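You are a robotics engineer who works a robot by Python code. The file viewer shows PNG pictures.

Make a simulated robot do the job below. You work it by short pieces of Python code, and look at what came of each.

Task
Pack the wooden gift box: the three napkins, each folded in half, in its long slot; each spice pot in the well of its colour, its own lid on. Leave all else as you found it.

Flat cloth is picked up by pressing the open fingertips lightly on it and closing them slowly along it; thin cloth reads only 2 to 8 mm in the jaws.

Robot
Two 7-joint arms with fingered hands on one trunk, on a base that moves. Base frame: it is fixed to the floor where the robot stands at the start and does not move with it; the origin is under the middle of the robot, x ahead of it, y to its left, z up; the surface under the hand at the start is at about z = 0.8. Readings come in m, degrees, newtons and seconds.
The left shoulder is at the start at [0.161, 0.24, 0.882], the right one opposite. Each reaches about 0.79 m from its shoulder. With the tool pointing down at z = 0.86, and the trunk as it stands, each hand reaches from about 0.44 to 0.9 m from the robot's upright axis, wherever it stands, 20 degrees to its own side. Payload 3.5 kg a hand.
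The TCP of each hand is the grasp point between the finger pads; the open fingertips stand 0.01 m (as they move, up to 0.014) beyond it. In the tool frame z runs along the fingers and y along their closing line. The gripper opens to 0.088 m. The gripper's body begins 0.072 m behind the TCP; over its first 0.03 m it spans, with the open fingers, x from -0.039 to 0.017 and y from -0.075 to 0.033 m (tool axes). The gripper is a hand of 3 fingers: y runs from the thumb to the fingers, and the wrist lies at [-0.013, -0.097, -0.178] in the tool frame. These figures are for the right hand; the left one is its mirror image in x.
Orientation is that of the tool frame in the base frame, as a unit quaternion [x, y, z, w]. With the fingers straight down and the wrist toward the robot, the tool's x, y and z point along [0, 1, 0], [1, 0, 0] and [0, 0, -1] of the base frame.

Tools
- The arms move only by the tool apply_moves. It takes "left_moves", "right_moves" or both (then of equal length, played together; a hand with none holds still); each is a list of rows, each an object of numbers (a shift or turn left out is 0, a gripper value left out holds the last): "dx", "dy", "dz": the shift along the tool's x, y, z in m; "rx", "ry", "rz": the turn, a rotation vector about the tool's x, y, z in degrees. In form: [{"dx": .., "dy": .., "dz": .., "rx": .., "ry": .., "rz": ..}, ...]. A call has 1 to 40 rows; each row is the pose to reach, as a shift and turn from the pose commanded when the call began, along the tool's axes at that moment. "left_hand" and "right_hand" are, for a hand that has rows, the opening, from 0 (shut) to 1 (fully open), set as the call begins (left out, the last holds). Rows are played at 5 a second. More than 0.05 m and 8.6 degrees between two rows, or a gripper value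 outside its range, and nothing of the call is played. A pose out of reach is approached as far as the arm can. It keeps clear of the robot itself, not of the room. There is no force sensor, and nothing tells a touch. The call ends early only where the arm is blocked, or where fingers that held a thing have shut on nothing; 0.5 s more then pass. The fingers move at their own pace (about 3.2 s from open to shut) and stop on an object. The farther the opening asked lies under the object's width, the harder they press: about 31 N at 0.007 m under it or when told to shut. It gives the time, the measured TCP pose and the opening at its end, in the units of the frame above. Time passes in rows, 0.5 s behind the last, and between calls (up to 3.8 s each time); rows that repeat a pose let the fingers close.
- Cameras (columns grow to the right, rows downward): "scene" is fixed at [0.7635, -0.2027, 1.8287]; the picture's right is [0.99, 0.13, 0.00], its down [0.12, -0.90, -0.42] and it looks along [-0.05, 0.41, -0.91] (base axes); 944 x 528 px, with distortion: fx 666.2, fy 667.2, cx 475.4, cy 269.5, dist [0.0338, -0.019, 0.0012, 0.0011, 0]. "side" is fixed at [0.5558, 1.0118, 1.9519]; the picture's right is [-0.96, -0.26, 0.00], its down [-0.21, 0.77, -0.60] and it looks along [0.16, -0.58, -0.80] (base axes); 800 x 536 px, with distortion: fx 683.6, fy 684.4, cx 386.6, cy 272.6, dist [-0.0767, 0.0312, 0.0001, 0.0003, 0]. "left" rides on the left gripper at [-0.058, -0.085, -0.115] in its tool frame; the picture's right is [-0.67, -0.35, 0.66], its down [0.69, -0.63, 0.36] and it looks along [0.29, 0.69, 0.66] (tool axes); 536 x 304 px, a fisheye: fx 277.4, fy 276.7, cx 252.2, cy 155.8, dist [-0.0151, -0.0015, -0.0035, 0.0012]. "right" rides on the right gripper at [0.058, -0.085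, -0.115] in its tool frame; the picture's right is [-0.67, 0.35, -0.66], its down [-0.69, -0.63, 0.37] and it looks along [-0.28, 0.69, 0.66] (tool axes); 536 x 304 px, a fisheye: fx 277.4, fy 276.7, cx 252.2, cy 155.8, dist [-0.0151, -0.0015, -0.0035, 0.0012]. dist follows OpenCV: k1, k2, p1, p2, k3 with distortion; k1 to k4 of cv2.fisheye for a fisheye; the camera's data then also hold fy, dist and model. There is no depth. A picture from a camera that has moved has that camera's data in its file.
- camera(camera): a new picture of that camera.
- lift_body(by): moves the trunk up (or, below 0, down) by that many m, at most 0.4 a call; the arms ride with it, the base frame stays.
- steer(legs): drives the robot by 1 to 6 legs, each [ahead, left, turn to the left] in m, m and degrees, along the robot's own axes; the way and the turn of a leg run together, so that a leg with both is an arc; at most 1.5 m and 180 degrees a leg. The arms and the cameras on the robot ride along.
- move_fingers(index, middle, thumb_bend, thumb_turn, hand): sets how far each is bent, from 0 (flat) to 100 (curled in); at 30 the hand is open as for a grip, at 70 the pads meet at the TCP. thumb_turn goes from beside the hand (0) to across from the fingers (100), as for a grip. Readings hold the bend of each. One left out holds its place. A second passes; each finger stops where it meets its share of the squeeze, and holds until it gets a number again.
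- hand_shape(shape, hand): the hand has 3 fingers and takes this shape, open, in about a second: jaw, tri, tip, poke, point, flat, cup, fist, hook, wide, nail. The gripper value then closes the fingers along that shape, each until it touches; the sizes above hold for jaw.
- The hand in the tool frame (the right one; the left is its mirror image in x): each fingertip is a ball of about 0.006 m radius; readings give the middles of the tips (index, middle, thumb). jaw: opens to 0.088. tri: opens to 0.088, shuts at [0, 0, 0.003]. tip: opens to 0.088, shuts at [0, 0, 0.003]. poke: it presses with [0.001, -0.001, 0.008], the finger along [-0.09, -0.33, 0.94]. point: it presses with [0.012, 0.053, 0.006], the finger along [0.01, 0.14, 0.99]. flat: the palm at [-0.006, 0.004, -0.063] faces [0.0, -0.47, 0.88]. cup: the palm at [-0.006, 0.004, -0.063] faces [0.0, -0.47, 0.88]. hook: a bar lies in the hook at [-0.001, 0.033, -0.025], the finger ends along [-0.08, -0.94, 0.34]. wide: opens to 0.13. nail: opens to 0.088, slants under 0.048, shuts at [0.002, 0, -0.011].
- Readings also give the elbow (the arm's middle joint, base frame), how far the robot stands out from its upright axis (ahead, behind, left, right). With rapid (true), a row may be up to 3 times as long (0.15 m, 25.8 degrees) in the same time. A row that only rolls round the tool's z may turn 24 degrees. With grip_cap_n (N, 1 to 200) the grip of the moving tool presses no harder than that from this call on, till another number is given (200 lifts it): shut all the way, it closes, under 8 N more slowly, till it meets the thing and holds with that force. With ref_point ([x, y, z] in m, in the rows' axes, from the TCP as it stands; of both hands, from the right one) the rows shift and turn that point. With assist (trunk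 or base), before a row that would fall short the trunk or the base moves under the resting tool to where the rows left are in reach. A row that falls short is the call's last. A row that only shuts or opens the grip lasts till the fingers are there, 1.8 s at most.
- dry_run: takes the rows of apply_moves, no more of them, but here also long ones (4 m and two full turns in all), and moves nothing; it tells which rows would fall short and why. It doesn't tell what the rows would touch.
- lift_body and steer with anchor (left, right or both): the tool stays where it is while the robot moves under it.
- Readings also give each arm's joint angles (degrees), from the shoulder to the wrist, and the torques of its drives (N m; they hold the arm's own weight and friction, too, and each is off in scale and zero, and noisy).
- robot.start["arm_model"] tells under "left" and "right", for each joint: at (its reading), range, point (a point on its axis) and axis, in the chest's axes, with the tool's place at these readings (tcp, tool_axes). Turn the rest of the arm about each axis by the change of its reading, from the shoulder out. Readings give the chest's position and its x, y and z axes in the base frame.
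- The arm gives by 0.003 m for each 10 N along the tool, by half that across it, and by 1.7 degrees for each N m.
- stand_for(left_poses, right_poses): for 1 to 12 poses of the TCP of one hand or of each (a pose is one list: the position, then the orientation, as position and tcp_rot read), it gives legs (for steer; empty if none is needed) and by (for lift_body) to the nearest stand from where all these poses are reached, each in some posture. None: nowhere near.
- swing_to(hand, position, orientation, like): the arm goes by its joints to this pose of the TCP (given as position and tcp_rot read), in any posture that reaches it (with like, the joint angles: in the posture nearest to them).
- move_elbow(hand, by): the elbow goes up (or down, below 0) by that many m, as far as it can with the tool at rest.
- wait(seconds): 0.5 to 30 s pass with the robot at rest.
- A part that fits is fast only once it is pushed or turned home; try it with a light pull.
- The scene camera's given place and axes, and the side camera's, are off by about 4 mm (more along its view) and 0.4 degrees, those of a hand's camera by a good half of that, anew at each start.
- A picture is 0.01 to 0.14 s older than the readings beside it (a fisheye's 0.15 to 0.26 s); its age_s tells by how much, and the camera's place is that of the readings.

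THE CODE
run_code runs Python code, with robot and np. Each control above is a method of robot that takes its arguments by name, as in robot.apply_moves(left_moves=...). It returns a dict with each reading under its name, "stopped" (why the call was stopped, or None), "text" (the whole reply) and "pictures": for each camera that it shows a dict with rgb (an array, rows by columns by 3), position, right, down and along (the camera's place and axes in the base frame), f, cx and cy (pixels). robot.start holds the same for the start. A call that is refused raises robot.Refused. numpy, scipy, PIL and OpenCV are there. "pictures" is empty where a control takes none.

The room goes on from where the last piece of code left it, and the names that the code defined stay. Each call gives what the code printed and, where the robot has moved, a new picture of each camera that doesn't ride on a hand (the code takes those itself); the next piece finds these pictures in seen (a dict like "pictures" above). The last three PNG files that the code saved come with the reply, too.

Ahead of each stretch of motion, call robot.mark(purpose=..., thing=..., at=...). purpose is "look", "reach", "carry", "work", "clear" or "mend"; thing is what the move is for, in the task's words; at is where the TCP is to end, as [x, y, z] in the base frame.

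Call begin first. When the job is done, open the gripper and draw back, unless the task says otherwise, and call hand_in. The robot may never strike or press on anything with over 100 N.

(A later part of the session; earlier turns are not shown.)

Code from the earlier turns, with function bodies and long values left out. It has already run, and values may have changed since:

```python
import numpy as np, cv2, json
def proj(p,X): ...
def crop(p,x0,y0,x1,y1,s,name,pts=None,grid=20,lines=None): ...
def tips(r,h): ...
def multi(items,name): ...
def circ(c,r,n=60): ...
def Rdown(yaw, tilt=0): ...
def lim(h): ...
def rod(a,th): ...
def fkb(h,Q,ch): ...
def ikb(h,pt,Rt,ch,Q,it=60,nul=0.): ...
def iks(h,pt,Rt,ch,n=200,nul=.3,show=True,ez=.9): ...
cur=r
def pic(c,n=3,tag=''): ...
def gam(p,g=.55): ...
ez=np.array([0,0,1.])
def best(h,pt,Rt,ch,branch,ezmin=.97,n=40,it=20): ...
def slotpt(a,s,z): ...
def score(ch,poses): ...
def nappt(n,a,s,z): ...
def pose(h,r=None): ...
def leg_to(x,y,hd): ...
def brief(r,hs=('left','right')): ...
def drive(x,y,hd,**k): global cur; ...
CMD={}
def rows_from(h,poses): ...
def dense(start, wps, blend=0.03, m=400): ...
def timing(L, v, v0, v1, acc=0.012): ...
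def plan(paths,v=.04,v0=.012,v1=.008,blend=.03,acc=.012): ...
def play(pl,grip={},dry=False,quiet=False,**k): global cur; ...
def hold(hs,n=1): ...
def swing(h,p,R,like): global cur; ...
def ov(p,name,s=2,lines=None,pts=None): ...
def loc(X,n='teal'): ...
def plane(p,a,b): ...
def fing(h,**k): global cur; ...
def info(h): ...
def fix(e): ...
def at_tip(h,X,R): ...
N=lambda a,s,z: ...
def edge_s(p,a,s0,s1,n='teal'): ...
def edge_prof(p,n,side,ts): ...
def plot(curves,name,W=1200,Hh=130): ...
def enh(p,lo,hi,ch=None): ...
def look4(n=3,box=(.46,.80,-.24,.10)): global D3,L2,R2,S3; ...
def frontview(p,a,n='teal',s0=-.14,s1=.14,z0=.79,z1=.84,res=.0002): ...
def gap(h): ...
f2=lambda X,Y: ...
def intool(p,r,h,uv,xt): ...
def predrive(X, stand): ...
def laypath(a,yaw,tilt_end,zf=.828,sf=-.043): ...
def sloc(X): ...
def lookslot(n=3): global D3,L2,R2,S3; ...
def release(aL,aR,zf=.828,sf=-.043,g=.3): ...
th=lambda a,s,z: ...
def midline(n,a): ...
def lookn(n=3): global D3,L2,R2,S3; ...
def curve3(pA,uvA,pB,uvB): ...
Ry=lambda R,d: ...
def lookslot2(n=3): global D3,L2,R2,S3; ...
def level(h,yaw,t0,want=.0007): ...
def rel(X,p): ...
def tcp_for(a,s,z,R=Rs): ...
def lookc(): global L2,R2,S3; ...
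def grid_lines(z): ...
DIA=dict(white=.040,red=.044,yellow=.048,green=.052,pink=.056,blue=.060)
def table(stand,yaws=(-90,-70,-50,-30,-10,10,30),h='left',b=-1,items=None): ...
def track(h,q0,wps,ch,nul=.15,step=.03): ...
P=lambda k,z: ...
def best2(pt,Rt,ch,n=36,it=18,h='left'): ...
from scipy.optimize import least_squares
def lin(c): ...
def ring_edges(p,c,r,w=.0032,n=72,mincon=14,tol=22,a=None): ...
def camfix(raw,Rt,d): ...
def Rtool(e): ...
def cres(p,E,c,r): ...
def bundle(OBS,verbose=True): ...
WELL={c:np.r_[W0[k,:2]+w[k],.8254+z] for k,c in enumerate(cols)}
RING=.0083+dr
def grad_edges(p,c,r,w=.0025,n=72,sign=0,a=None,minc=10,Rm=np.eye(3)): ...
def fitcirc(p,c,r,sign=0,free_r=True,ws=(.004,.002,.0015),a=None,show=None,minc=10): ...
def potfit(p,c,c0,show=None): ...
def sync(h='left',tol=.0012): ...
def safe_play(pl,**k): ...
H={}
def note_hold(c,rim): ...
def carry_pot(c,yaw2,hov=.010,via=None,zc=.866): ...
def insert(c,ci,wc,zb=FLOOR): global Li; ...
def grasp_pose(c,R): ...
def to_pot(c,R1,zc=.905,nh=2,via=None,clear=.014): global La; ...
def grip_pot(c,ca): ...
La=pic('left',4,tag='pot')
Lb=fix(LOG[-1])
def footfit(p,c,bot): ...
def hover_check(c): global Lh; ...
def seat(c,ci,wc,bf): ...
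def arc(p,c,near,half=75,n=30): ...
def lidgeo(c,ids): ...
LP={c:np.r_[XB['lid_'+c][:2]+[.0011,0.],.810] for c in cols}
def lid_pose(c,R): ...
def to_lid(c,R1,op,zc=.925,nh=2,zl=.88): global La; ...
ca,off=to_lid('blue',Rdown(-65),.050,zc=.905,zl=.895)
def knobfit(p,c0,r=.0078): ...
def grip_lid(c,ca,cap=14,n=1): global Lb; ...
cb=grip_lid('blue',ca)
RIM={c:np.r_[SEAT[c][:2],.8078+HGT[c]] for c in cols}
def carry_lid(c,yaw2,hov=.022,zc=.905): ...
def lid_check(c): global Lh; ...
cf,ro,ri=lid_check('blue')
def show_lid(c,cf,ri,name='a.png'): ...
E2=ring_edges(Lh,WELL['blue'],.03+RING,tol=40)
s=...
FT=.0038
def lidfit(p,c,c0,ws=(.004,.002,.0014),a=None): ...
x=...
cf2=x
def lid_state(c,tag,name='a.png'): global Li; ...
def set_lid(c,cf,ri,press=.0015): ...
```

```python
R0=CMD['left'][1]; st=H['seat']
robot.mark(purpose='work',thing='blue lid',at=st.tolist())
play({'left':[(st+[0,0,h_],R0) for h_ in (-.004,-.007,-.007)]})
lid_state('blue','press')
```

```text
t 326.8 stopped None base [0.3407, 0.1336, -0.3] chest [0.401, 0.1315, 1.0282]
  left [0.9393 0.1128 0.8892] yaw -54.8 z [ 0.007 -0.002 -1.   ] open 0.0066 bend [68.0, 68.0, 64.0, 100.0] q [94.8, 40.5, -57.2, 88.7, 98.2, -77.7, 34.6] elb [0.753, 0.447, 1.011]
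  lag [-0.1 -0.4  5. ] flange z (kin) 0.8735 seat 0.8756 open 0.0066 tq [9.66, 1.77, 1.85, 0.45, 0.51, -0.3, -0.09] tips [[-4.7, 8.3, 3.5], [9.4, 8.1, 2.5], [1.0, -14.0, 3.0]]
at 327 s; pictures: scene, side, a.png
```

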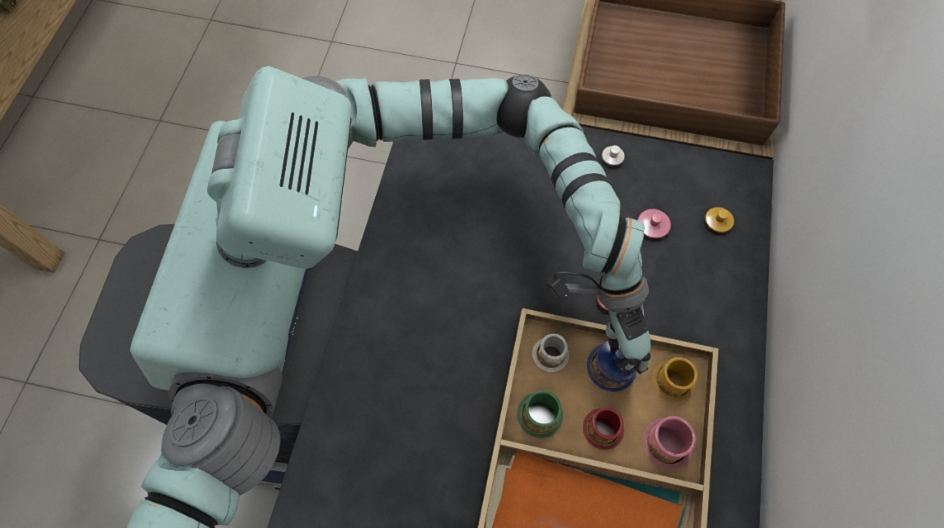

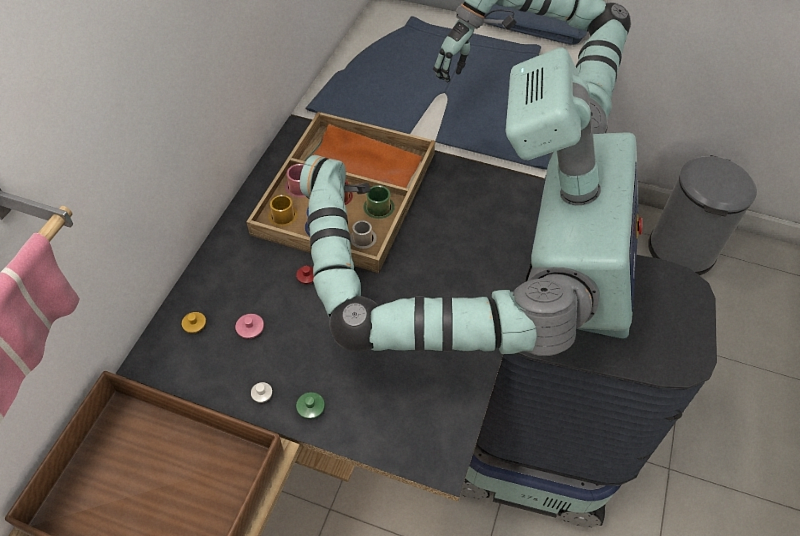

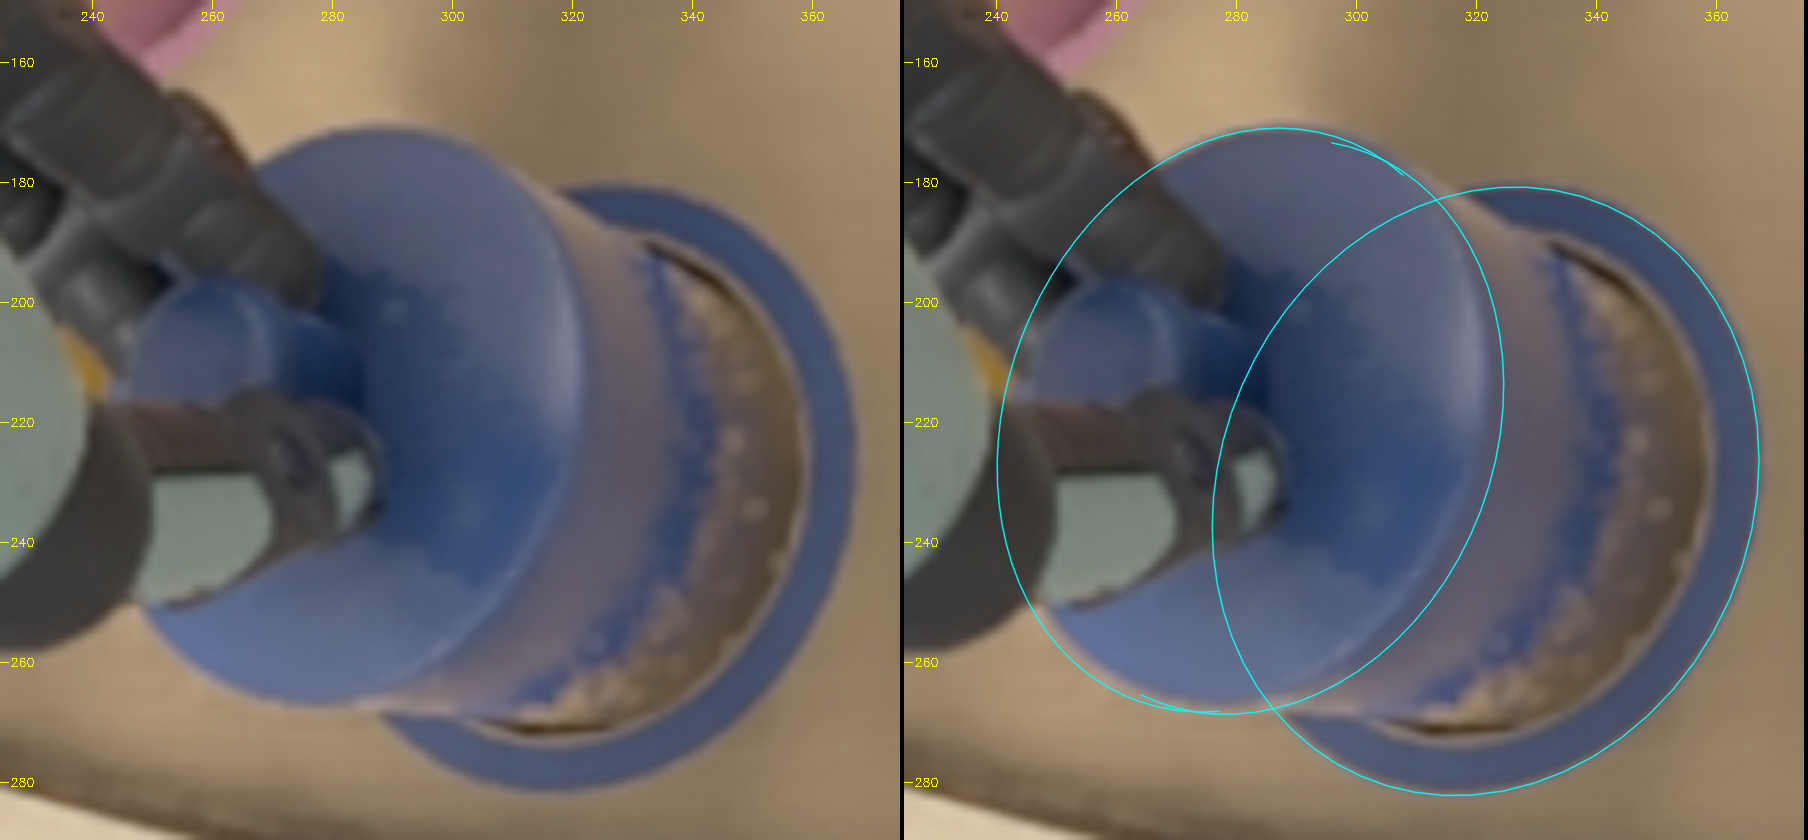

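```python
play({'left':[(st+[0,0,h_],R0) for h_ in (-.002,.001,.003)]})
lid_state('blue','pull')
```

```text
t 327.7 stopped None base [0.3407, 0.1336, -0.4] chest [0.4023, 0.1313, 1.0278]
  left [0.9398 0.1124 0.8947] yaw -54.8 z [ 0.006  0.002 -1.   ] open 0.0066 bend [67.0, 68.0, 64.0, 100.0] q [95.6, 40.6, -57.1, 88.6, 99.1, -78.4, 34.9] elb [0.754, 0.446, 1.015]
  lag [ 0.4 -0.8  0.5] flange z (kin) 0.879 seat 0.8756 open 0.0066 tq [15.11, 3.51, 6.37, 0.32, 0.17, 0.3, -0.05] tips [[-4.7, 8.3, 3.5], [9.0, 8.7, 4.0], [-0.4, -13.4, 1.4]]
at 328 s; pictures: scene, side, a.png
```

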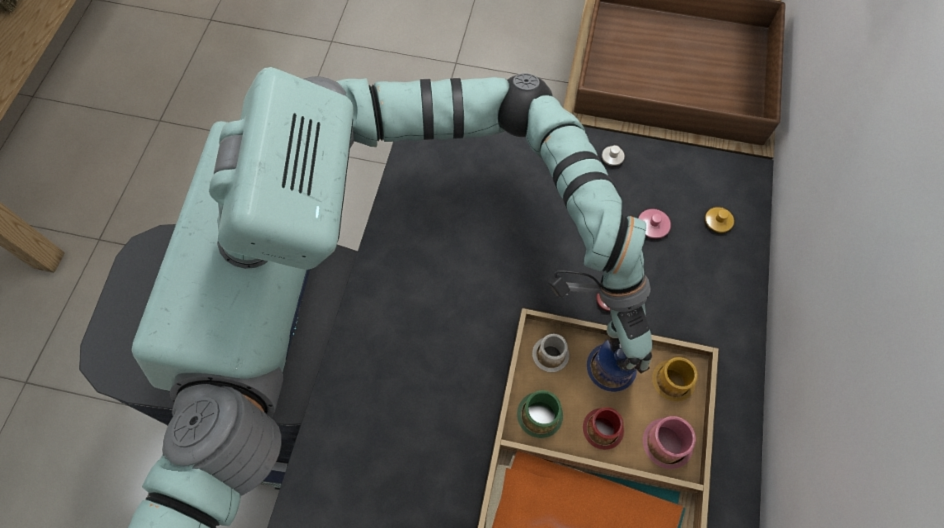

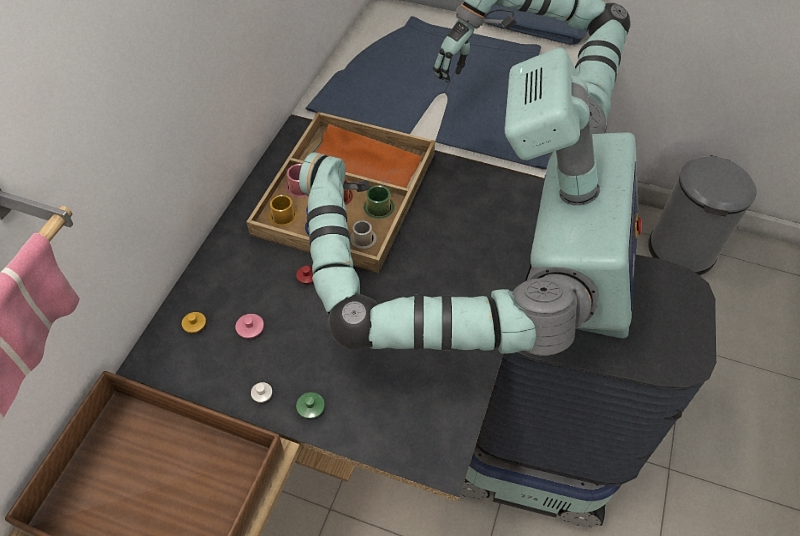

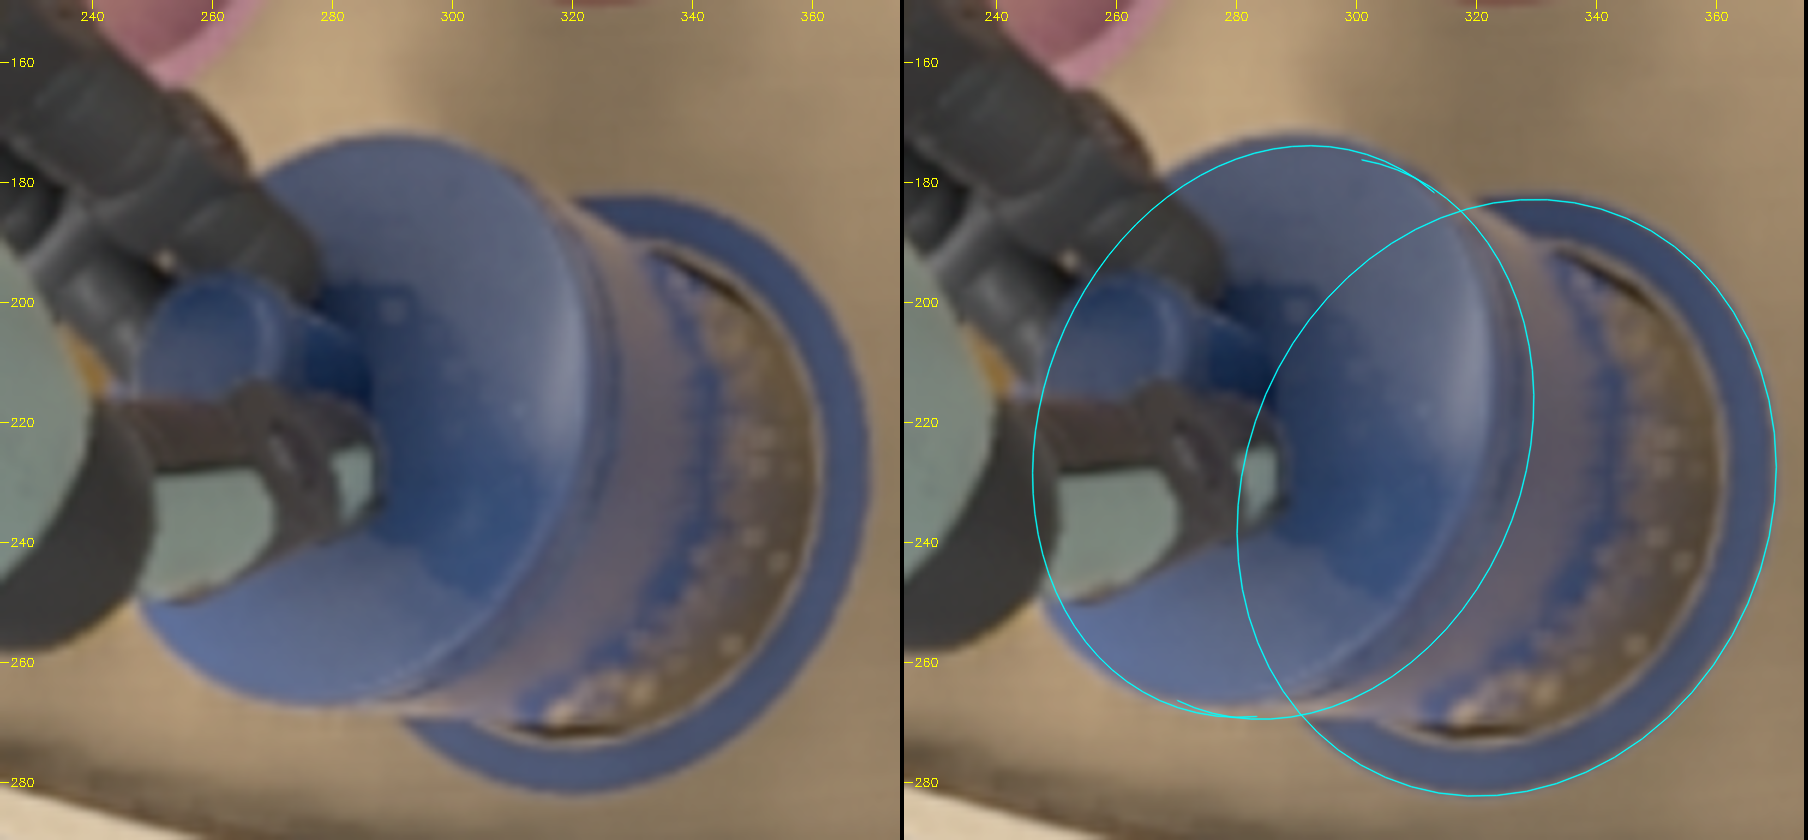

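```python
st=st+[0,.0003,0]
play({'left':[(st+[0,0,h_],R0) for h_ in (.008,.011,.007,.002,-.003,-.009,-.014,-.014)]})
lid_state('blue','press','b.png')
play({'left':[(st+[0,0,h_],R0) for h_ in (-.007,-.002,.002)]})
lid_state('blue','pull')
```

```text
t 329.4 stopped None base [0.3407, 0.1336, -0.3] chest [0.3992, 0.1316, 1.0286]
  left [0.9392 0.1124 0.8874] yaw -54.8 z [ 0.012 -0.005 -1.   ] open 0.0073 bend [68.0, 69.0, 63.0, 100.0] q [94.3, 40.3, -57.1, 88.5, 97.6, -77.1, 34.1] elb [0.753, 0.446, 1.009]
  lag [-0.2 -1.1 10.2] flange z (kin) 0.8717 seat 0.8756 open 0.0073 tq [3.14, 1.0, -2.98, -0.26, 0.46, -1.17, -0.2] tips [[-4.5, 6.6, 3.9], [9.5, 7.3, 3.4], [-0.6, -13.8, 2.8]]
t 330.5 stopped None base [0.3407, 0.1336, -0.4] chest [0.4023, 0.1313, 1.0278]
  left [0.9396 0.1134 0.8934] yaw -54.8 z [ 0.006  0.002 -1.   ] open 0.0069 bend [67.0, 68.0, 63.0, 100.0] q [95.4, 40.8, -57.1, 88.8, 98.9, -78.3, 34.9] elb [0.753, 0.447, 1.014]
  lag [ 0.2 -0.1  0.2] flange z (kin) 0.8777 seat 0.8756 open 0.0069 tq [15.66, 3.41, 6.45, 0.5, 0.25, 0.23, -0.06] tips [[-4.8, 8.6, 4.4], [9.5, 7.3, 3.4], [-0.6, -13.8, 2.8]]
at 330 s; pictures: scene, side, b.png, a.png
```

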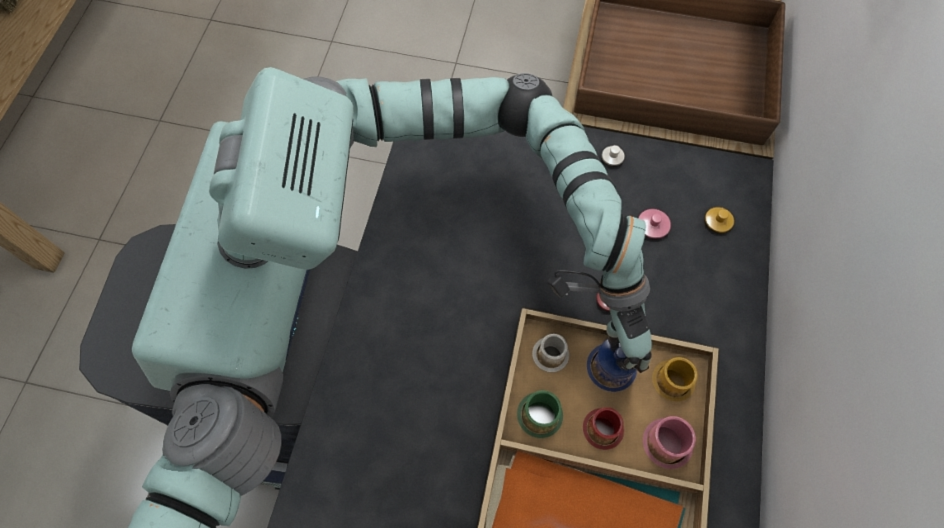

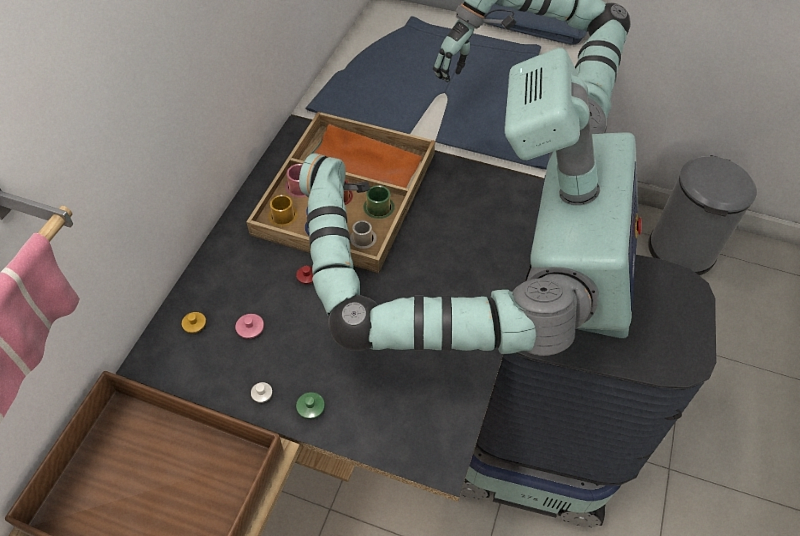

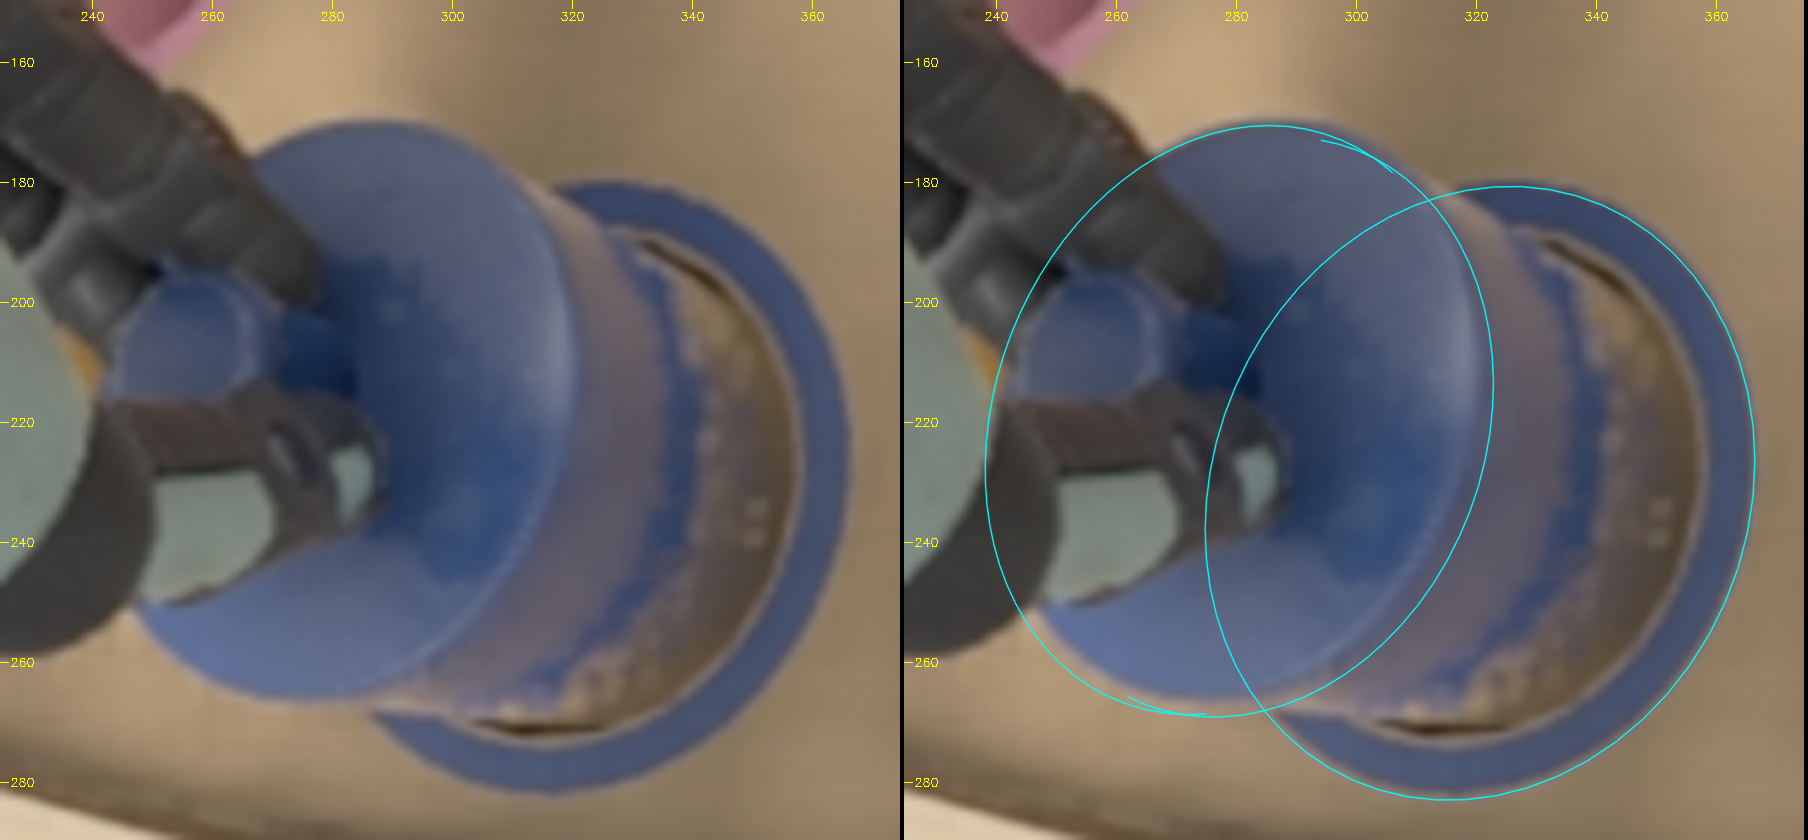

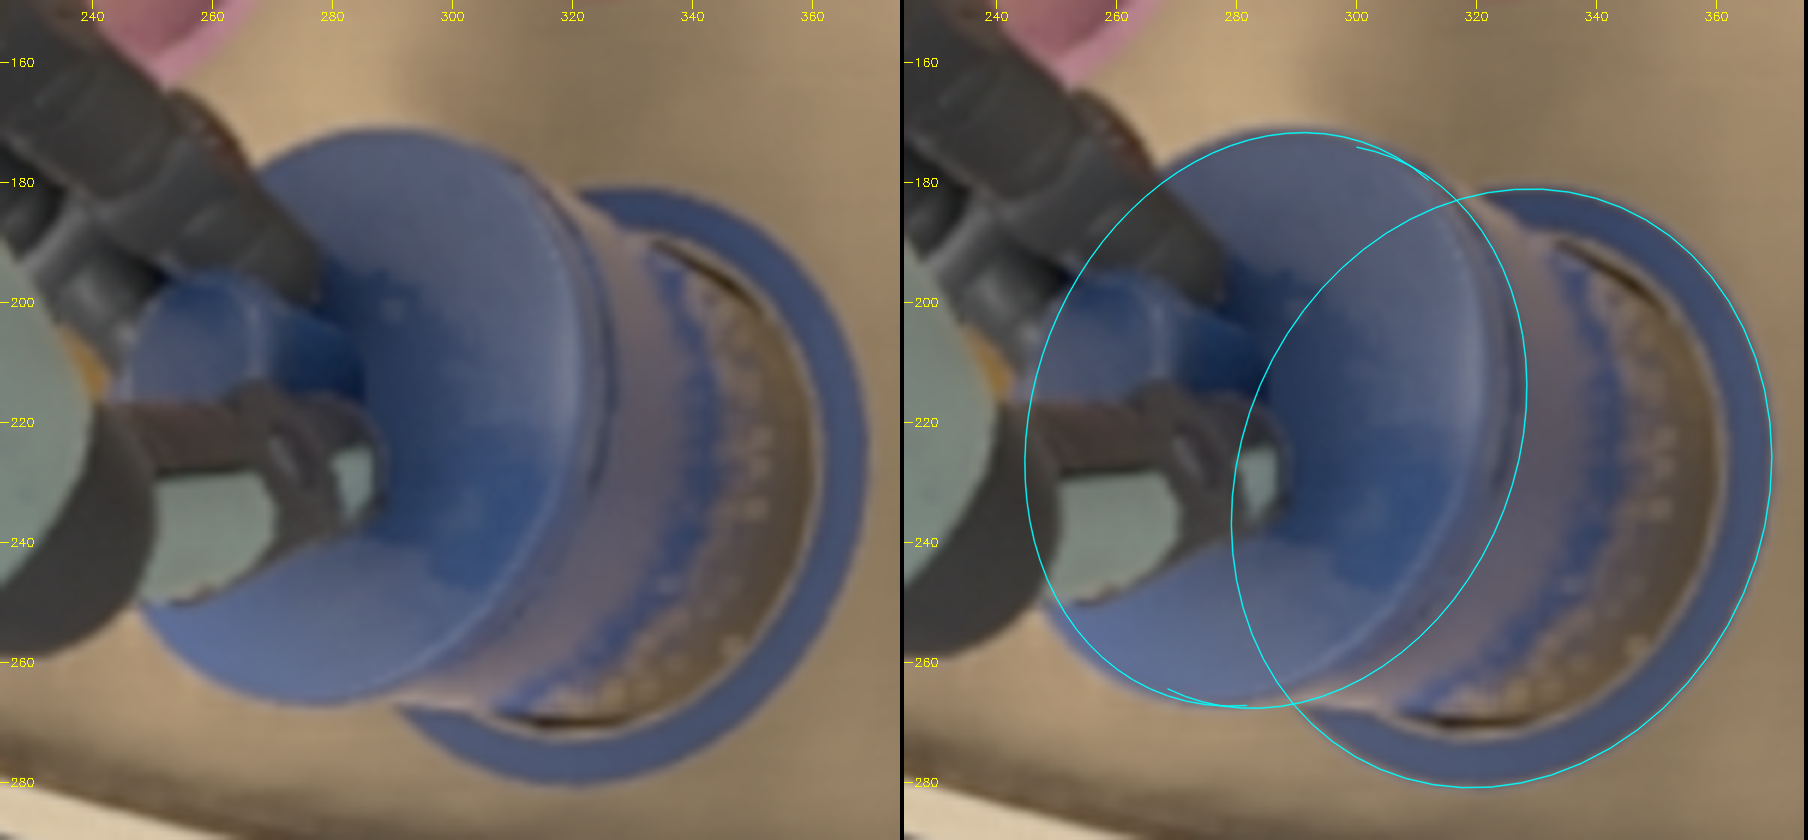

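```python
play({'left':[(st+[0,0,h_],R0) for h_ in (-.001,-.003)]})
lid_state('blue','set','b.png')
def lidfit0(p,c,c0,ws=(.004,.002,.0015)): return fitcirc(p,c0,DIA[c]/2,sign=0,free_r=False,ws=ws,minc=8)
def to_lid(c,R1,op=.034,zc=.925,nh=2,zl=.88):
    p0,R0=CMD['left']; g=lid_pose(c,R1)
    robot.mark(purpose='reach',thing=c+' lid',at=g.tolist())
    w=[(np.r_[p0[:2],zc],R0,.018),(np.r_[g[:2],zl],R1,.025),(g,R1)]
    pl=plan({'left':w},v=.04,v0=.005,v1=.003,acc=.012)
    pl['left']=[(p0,R0)]*nh+pl['left']
    safe_play(pl,grip={'left':op/.088})
    global La
    La=pic('left',4,tag='lid'); ca,_,n_,e_,E=lidfit0(La,c,LP[c]); p,R=pose('left'); off=R.T@(np.r_[ca[:2],.8222]-p)
    print('  off',((p-g)*1e3).round(1),'lid',ca.round(4),n_,e_,'knob in tool',(off*1e3).round(1))
    crop(gam(La,.7),200,130,350,280,6,'a.png',pts=E,lines=[proj(La,circ(np.r_[ca[:2],.8292],.008))])
    return ca,off
ca,off=to_lid('red',Rdown(-45),zc=.925,zl=.90,nh=3)
```

```text
t 331.2 stopped None base [0.3407, 0.1336, -0.3] chest [0.4024, 0.1314, 1.0279]
  left [0.9398 0.1132 0.8889] yaw -54.8 z [ 0.004  0.001 -1.   ] open 0.0069 bend [67.0, 68.0, 63.0, 100.0] q [94.9, 40.6, -57.2, 88.8, 98.4, -77.9, 34.7] elb [0.753, 0.447, 1.011]
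  lag [ 0.4 -0.3  0.7] flange z (kin) 0.8732 seat 0.8756 open 0.0069 tq [14.33, 3.58, 6.04, 0.87, 0.16, 0.21, -0.04] tips [[-4.8, 8.6, 4.4], [9.5, 7.3, 3.4], [-0.6, -13.8, 2.8]]
t 335.5 stopped None base [0.3407, 0.1336, -0.3] chest [0.4025, 0.1318, 1.0272]
  left [0.9339 0.2352 0.8257] yaw -45.0 z [-0.001  0.002 -1.   ] open 0.0317 bend [54.0, 55.0, 55.0, 100.0] q [79.4, 57.2, -53.7, 102.2, 91.0, -71.9, 36.7] elb [0.702, 0.544, 0.977]
  off [-0.2 -0.1  0.5] lid [0.9354 0.236  0.81  ] 41 0.19 knob in tool [1.6 0.5 3.5]
at 336 s; pictures: scene, side, b.png, a.png
```

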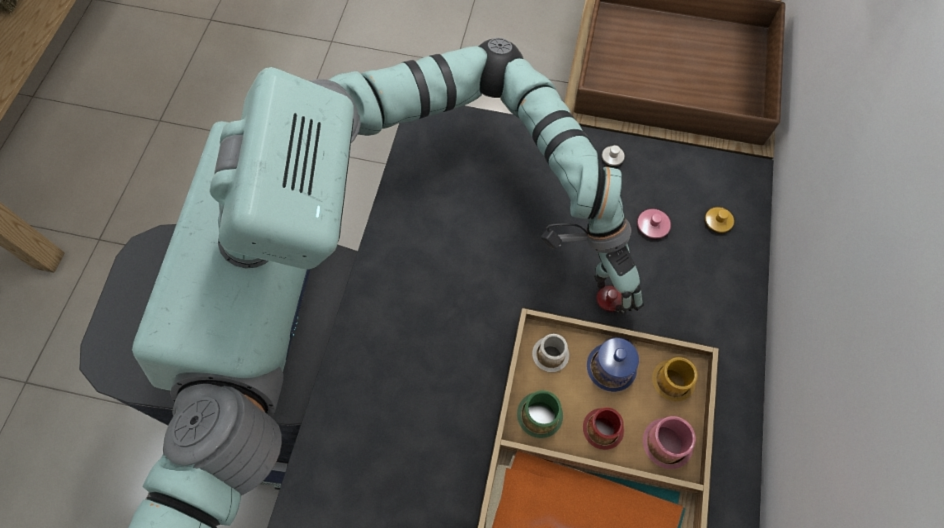

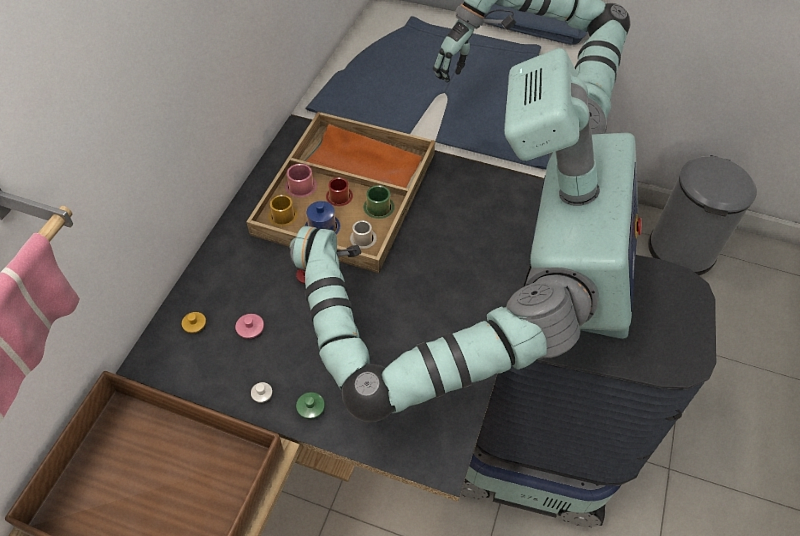

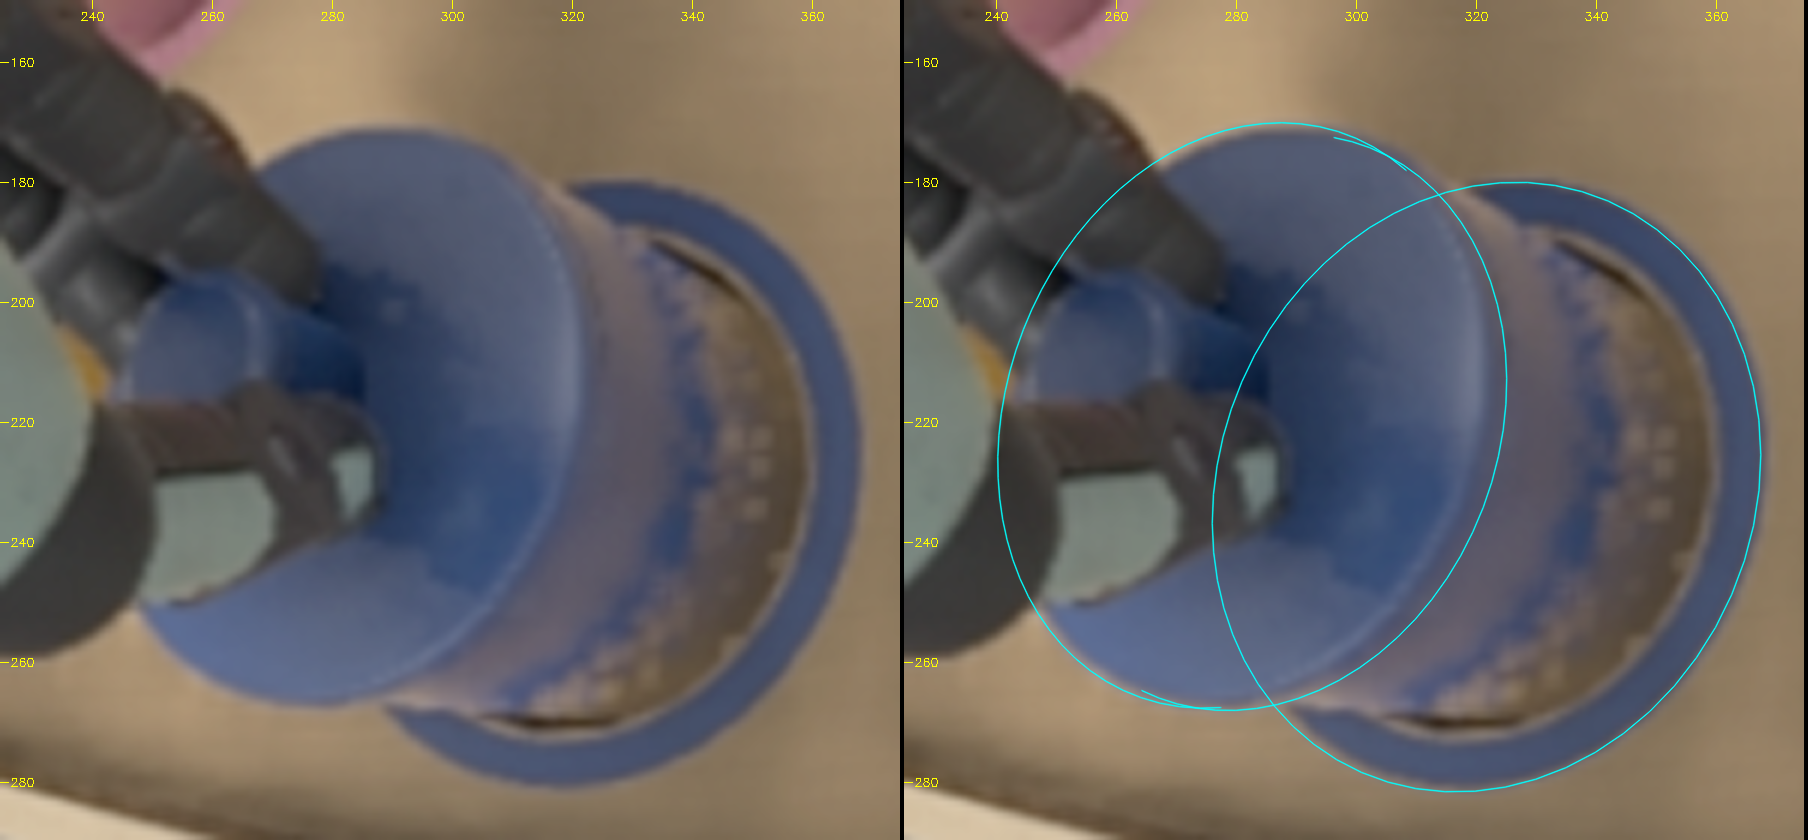

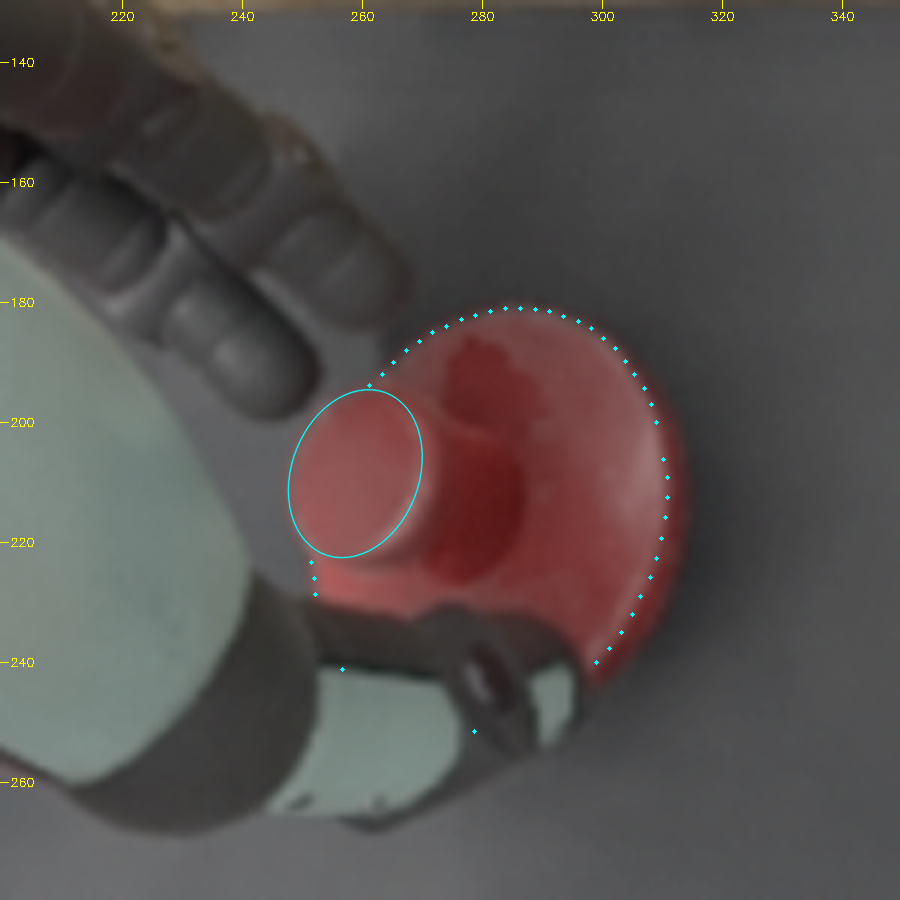

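```python
def grip_lid(c,ca,cap=12):
    global Lb
    play(hold(['left'],1),grip={'left':0},grip_cap_n=cap,quiet=True)
    Lb=pic('left',5,tag='lid'); cb,_,n_,e_,E=lidfit0(Lb,c,ca,ws=(.0025,.0015))
    p,R=pose('left')
    print('  open',cur['left_opening'],cur['left_bend'],'moved',((cb-ca)*1e3).round(1),n_,e_)
    H.update(c=c,fl=R.T@(cb-p),up=R.T@ez)
    multi([(gam(La,.7),225,155,345,275,5,dict(lines=[proj(La,circ(np.r_[ca[:2],.8292],.0082))])),(gam(Lb,.7),225,155,345,275,5,dict(pts=E,lines=[proj(Lb,circ(np.r_[cb[:2],.8292],.0082))]))],'b.png')
    assert .004<cur['left_opening']<.012 and np.linalg.norm(cb-ca)<.003
    return cb
def lid_check(c):
    global Lh
    Lh=pic('left',6,tag='lidhover'); p,R=pose('left'); fl=p+R@H['fl']
    cf,_,n1,e1,E=lidfit(Lh,c,fl,ws=(.002,.0016,.0014))
    ri,_,n3,e3,E3=fitcirc(Lh,RIM[c],DIA[c]/2-.0043,sign=1,free_r=False,ws=(.002,.0014),a=arc(Lh,RIM[c],1,half=62,n=34),minc=6)
    print('  lid vs expected',((cf-fl)*1e3).round(2),n1,e1,'| rim vs stored',((ri-RIM[c])*1e3).round(2),n3,e3)
    print('  lid-rim',((cf-ri)[:2]*1e3).round(2),'lag',((p-CMD['left'][0])*1e3).round(1),'tilt',np.degrees((R@H['up'])[:2]).round(2))
    show_lid(c,cf,ri)
    return cf,ri
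cb=grip_lid('red',ca)
carry_lid('red',-50,zc=.922)
cf,ri=lid_check('red')
```

```text
open 0.0063 [67.0, 67.0, 64.0, 100.0] moved [0.  1.4 0. ] 43 0.17
t 340.7 stopped None base [0.3407, 0.1336, -0.4] chest [0.4027, 0.1308, 1.0272]
  left [0.9307 0.0176 0.9054] yaw -49.9 z [-0.001 -0.003 -1.   ] open 0.0059 bend [67.0, 68.0, 64.0, 100.0] q [103.5, 26.4, -60.8, 78.6, 93.4, -79.8, 47.6] elb [0.765, 0.362, 1.031]
  lid vs expected [-0.23  0.6   0.  ] 57 0.2 | rim vs stored [-1.23  0.83  0.  ] 23 0.29
  lid-rim [ 1.32 -0.25] lag [ 0.3 -0.5  0.2] tilt [0.03 0.26]
at 341 s; pictures: scene, side, b.png, a.png
```

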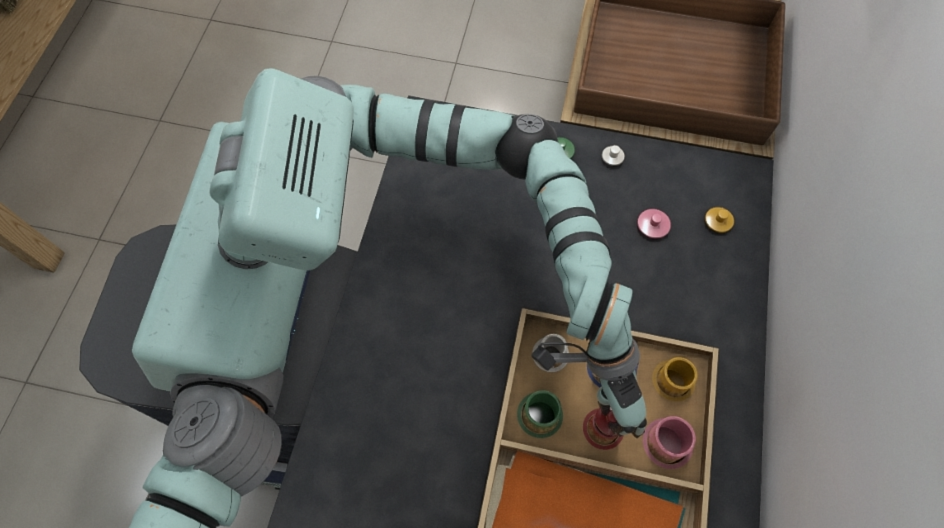

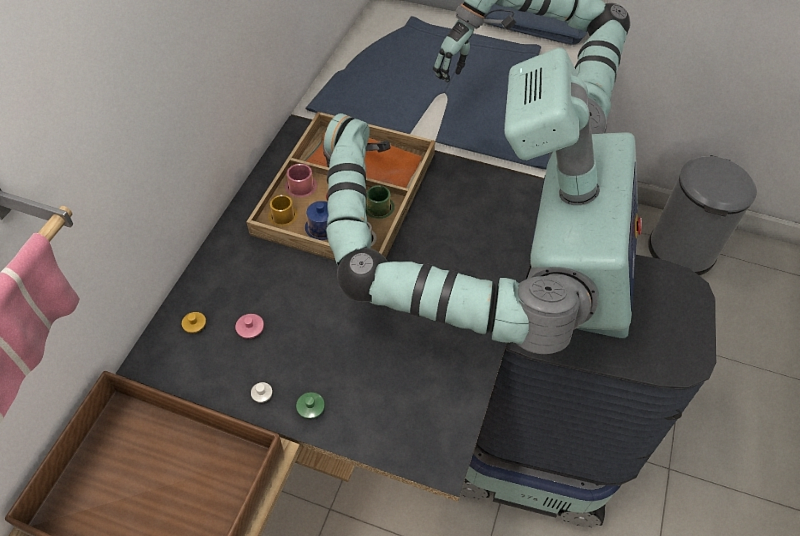

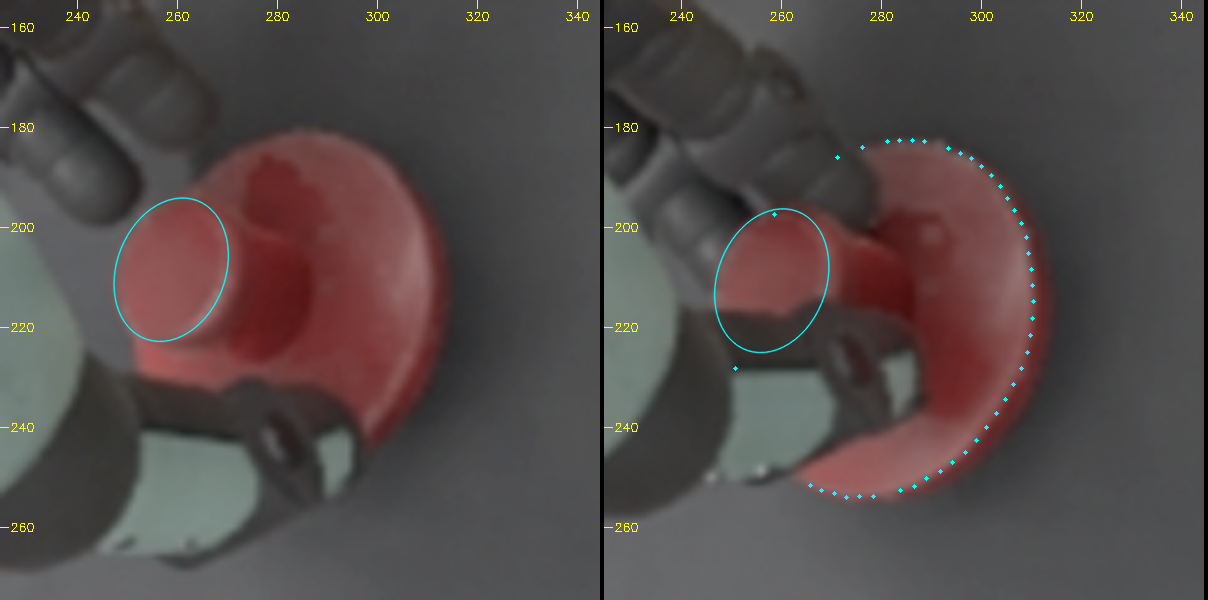

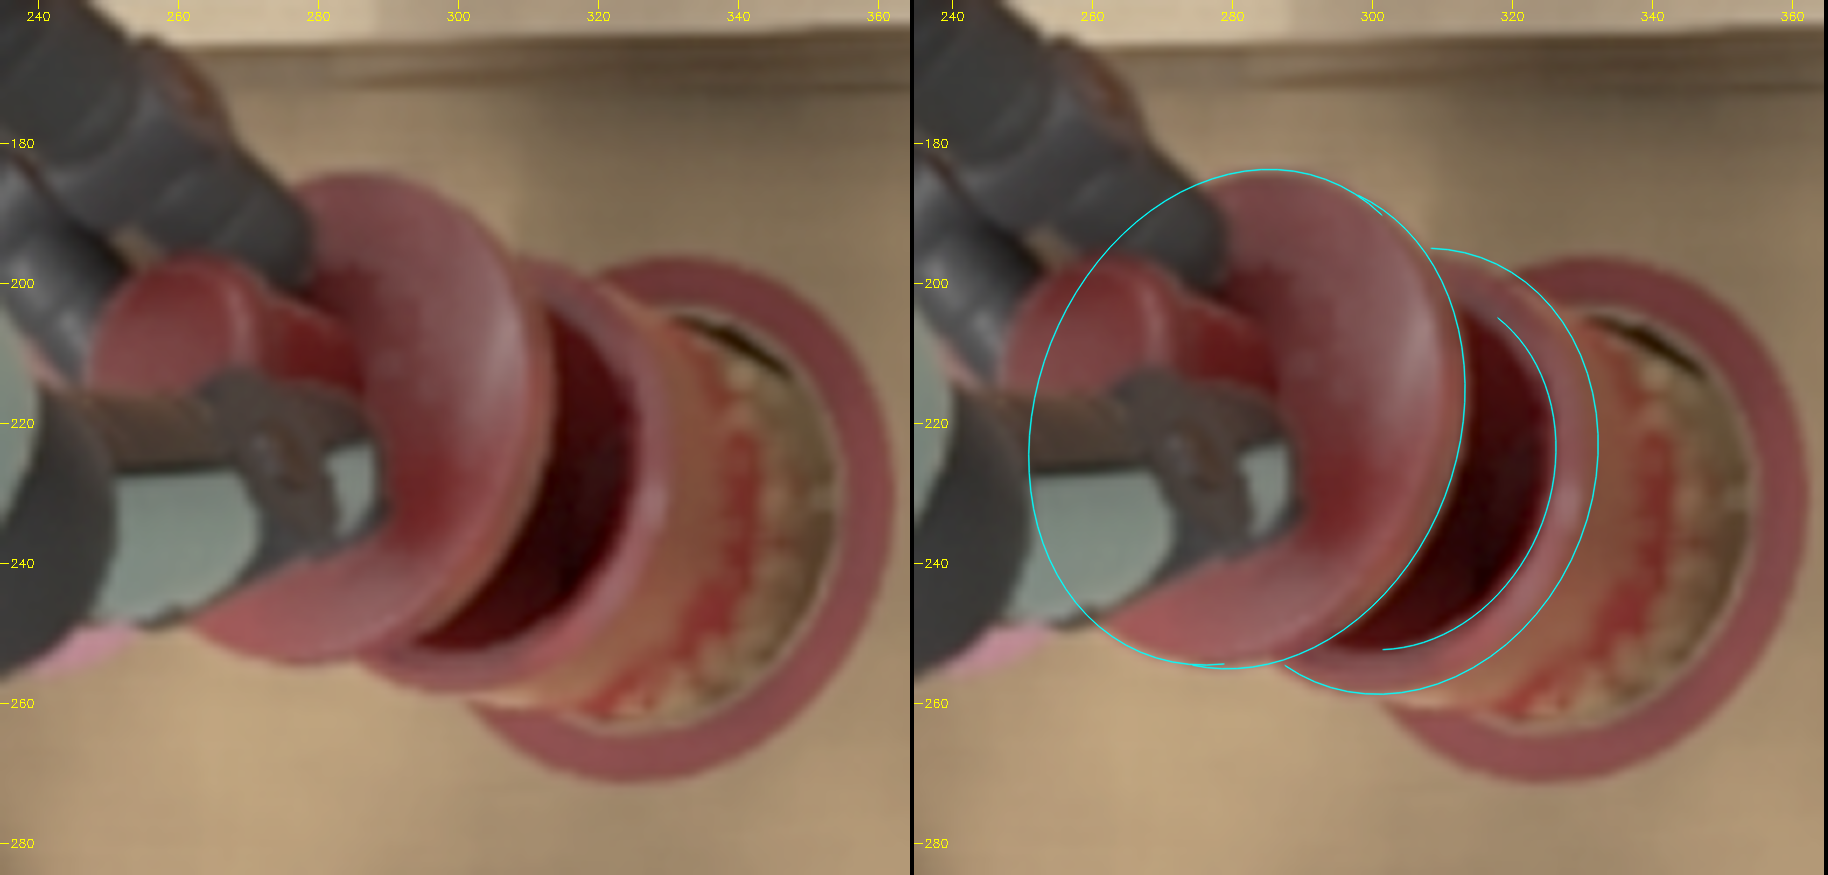

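```python
def set_lid(c,cf,ri,press=.003):
    p0,R0=CMD['left']; lag=(pose('left')[0]-p0)[:2]-[.0001,-.0004]
    dv=(ri-Lh['position'])[:2]; dv/=np.linalg.norm(dv); ri=ri+np.r_[.0003*dv,0]
    d=np.r_[(ri-cf)[:2]+.7*lag,0]; print('  shift',(d*1e3).round(2)); RIM[c][:2]=ri[:2]
    zs=RIM[c][2]+FT; H['seat']=p0+d+[0,0,zs-cf[2]]
    play({'left':[(H['seat']+[0,0,h_],R0) for h_ in (.017,.011,.007,.0035,0,-press)]})
    lid_state(c,'set')
set_lid('red',cf,ri)
```

```text
shift [-0.87  0.14  0.  ]
t 342.4 stopped None base [0.3407, 0.1336, -0.3] chest [0.4022, 0.1309, 1.0273]
  left [0.9296 0.0173 0.8819] yaw -49.8 z [ 0.001 -0.002 -1.   ] open 0.0063 bend [68.0, 68.0, 64.0, 100.0] q [101.0, 25.9, -61.7, 79.3, 90.2, -77.7, 47.6] elb [0.765, 0.364, 1.016]
  lag [ 0.1 -0.9  1.9] flange z (kin) 0.8663 seat 0.8676 open 0.0063 tq [13.62, 2.54, 4.5, 0.34, 0.31, -0.01, -0.06] tips [[-5.7, 7.3, 3.4], [10.3, 8.4, 2.8], [-0.3, -13.8, 3.6]]
at 342 s; pictures: scene, side, a.png
```

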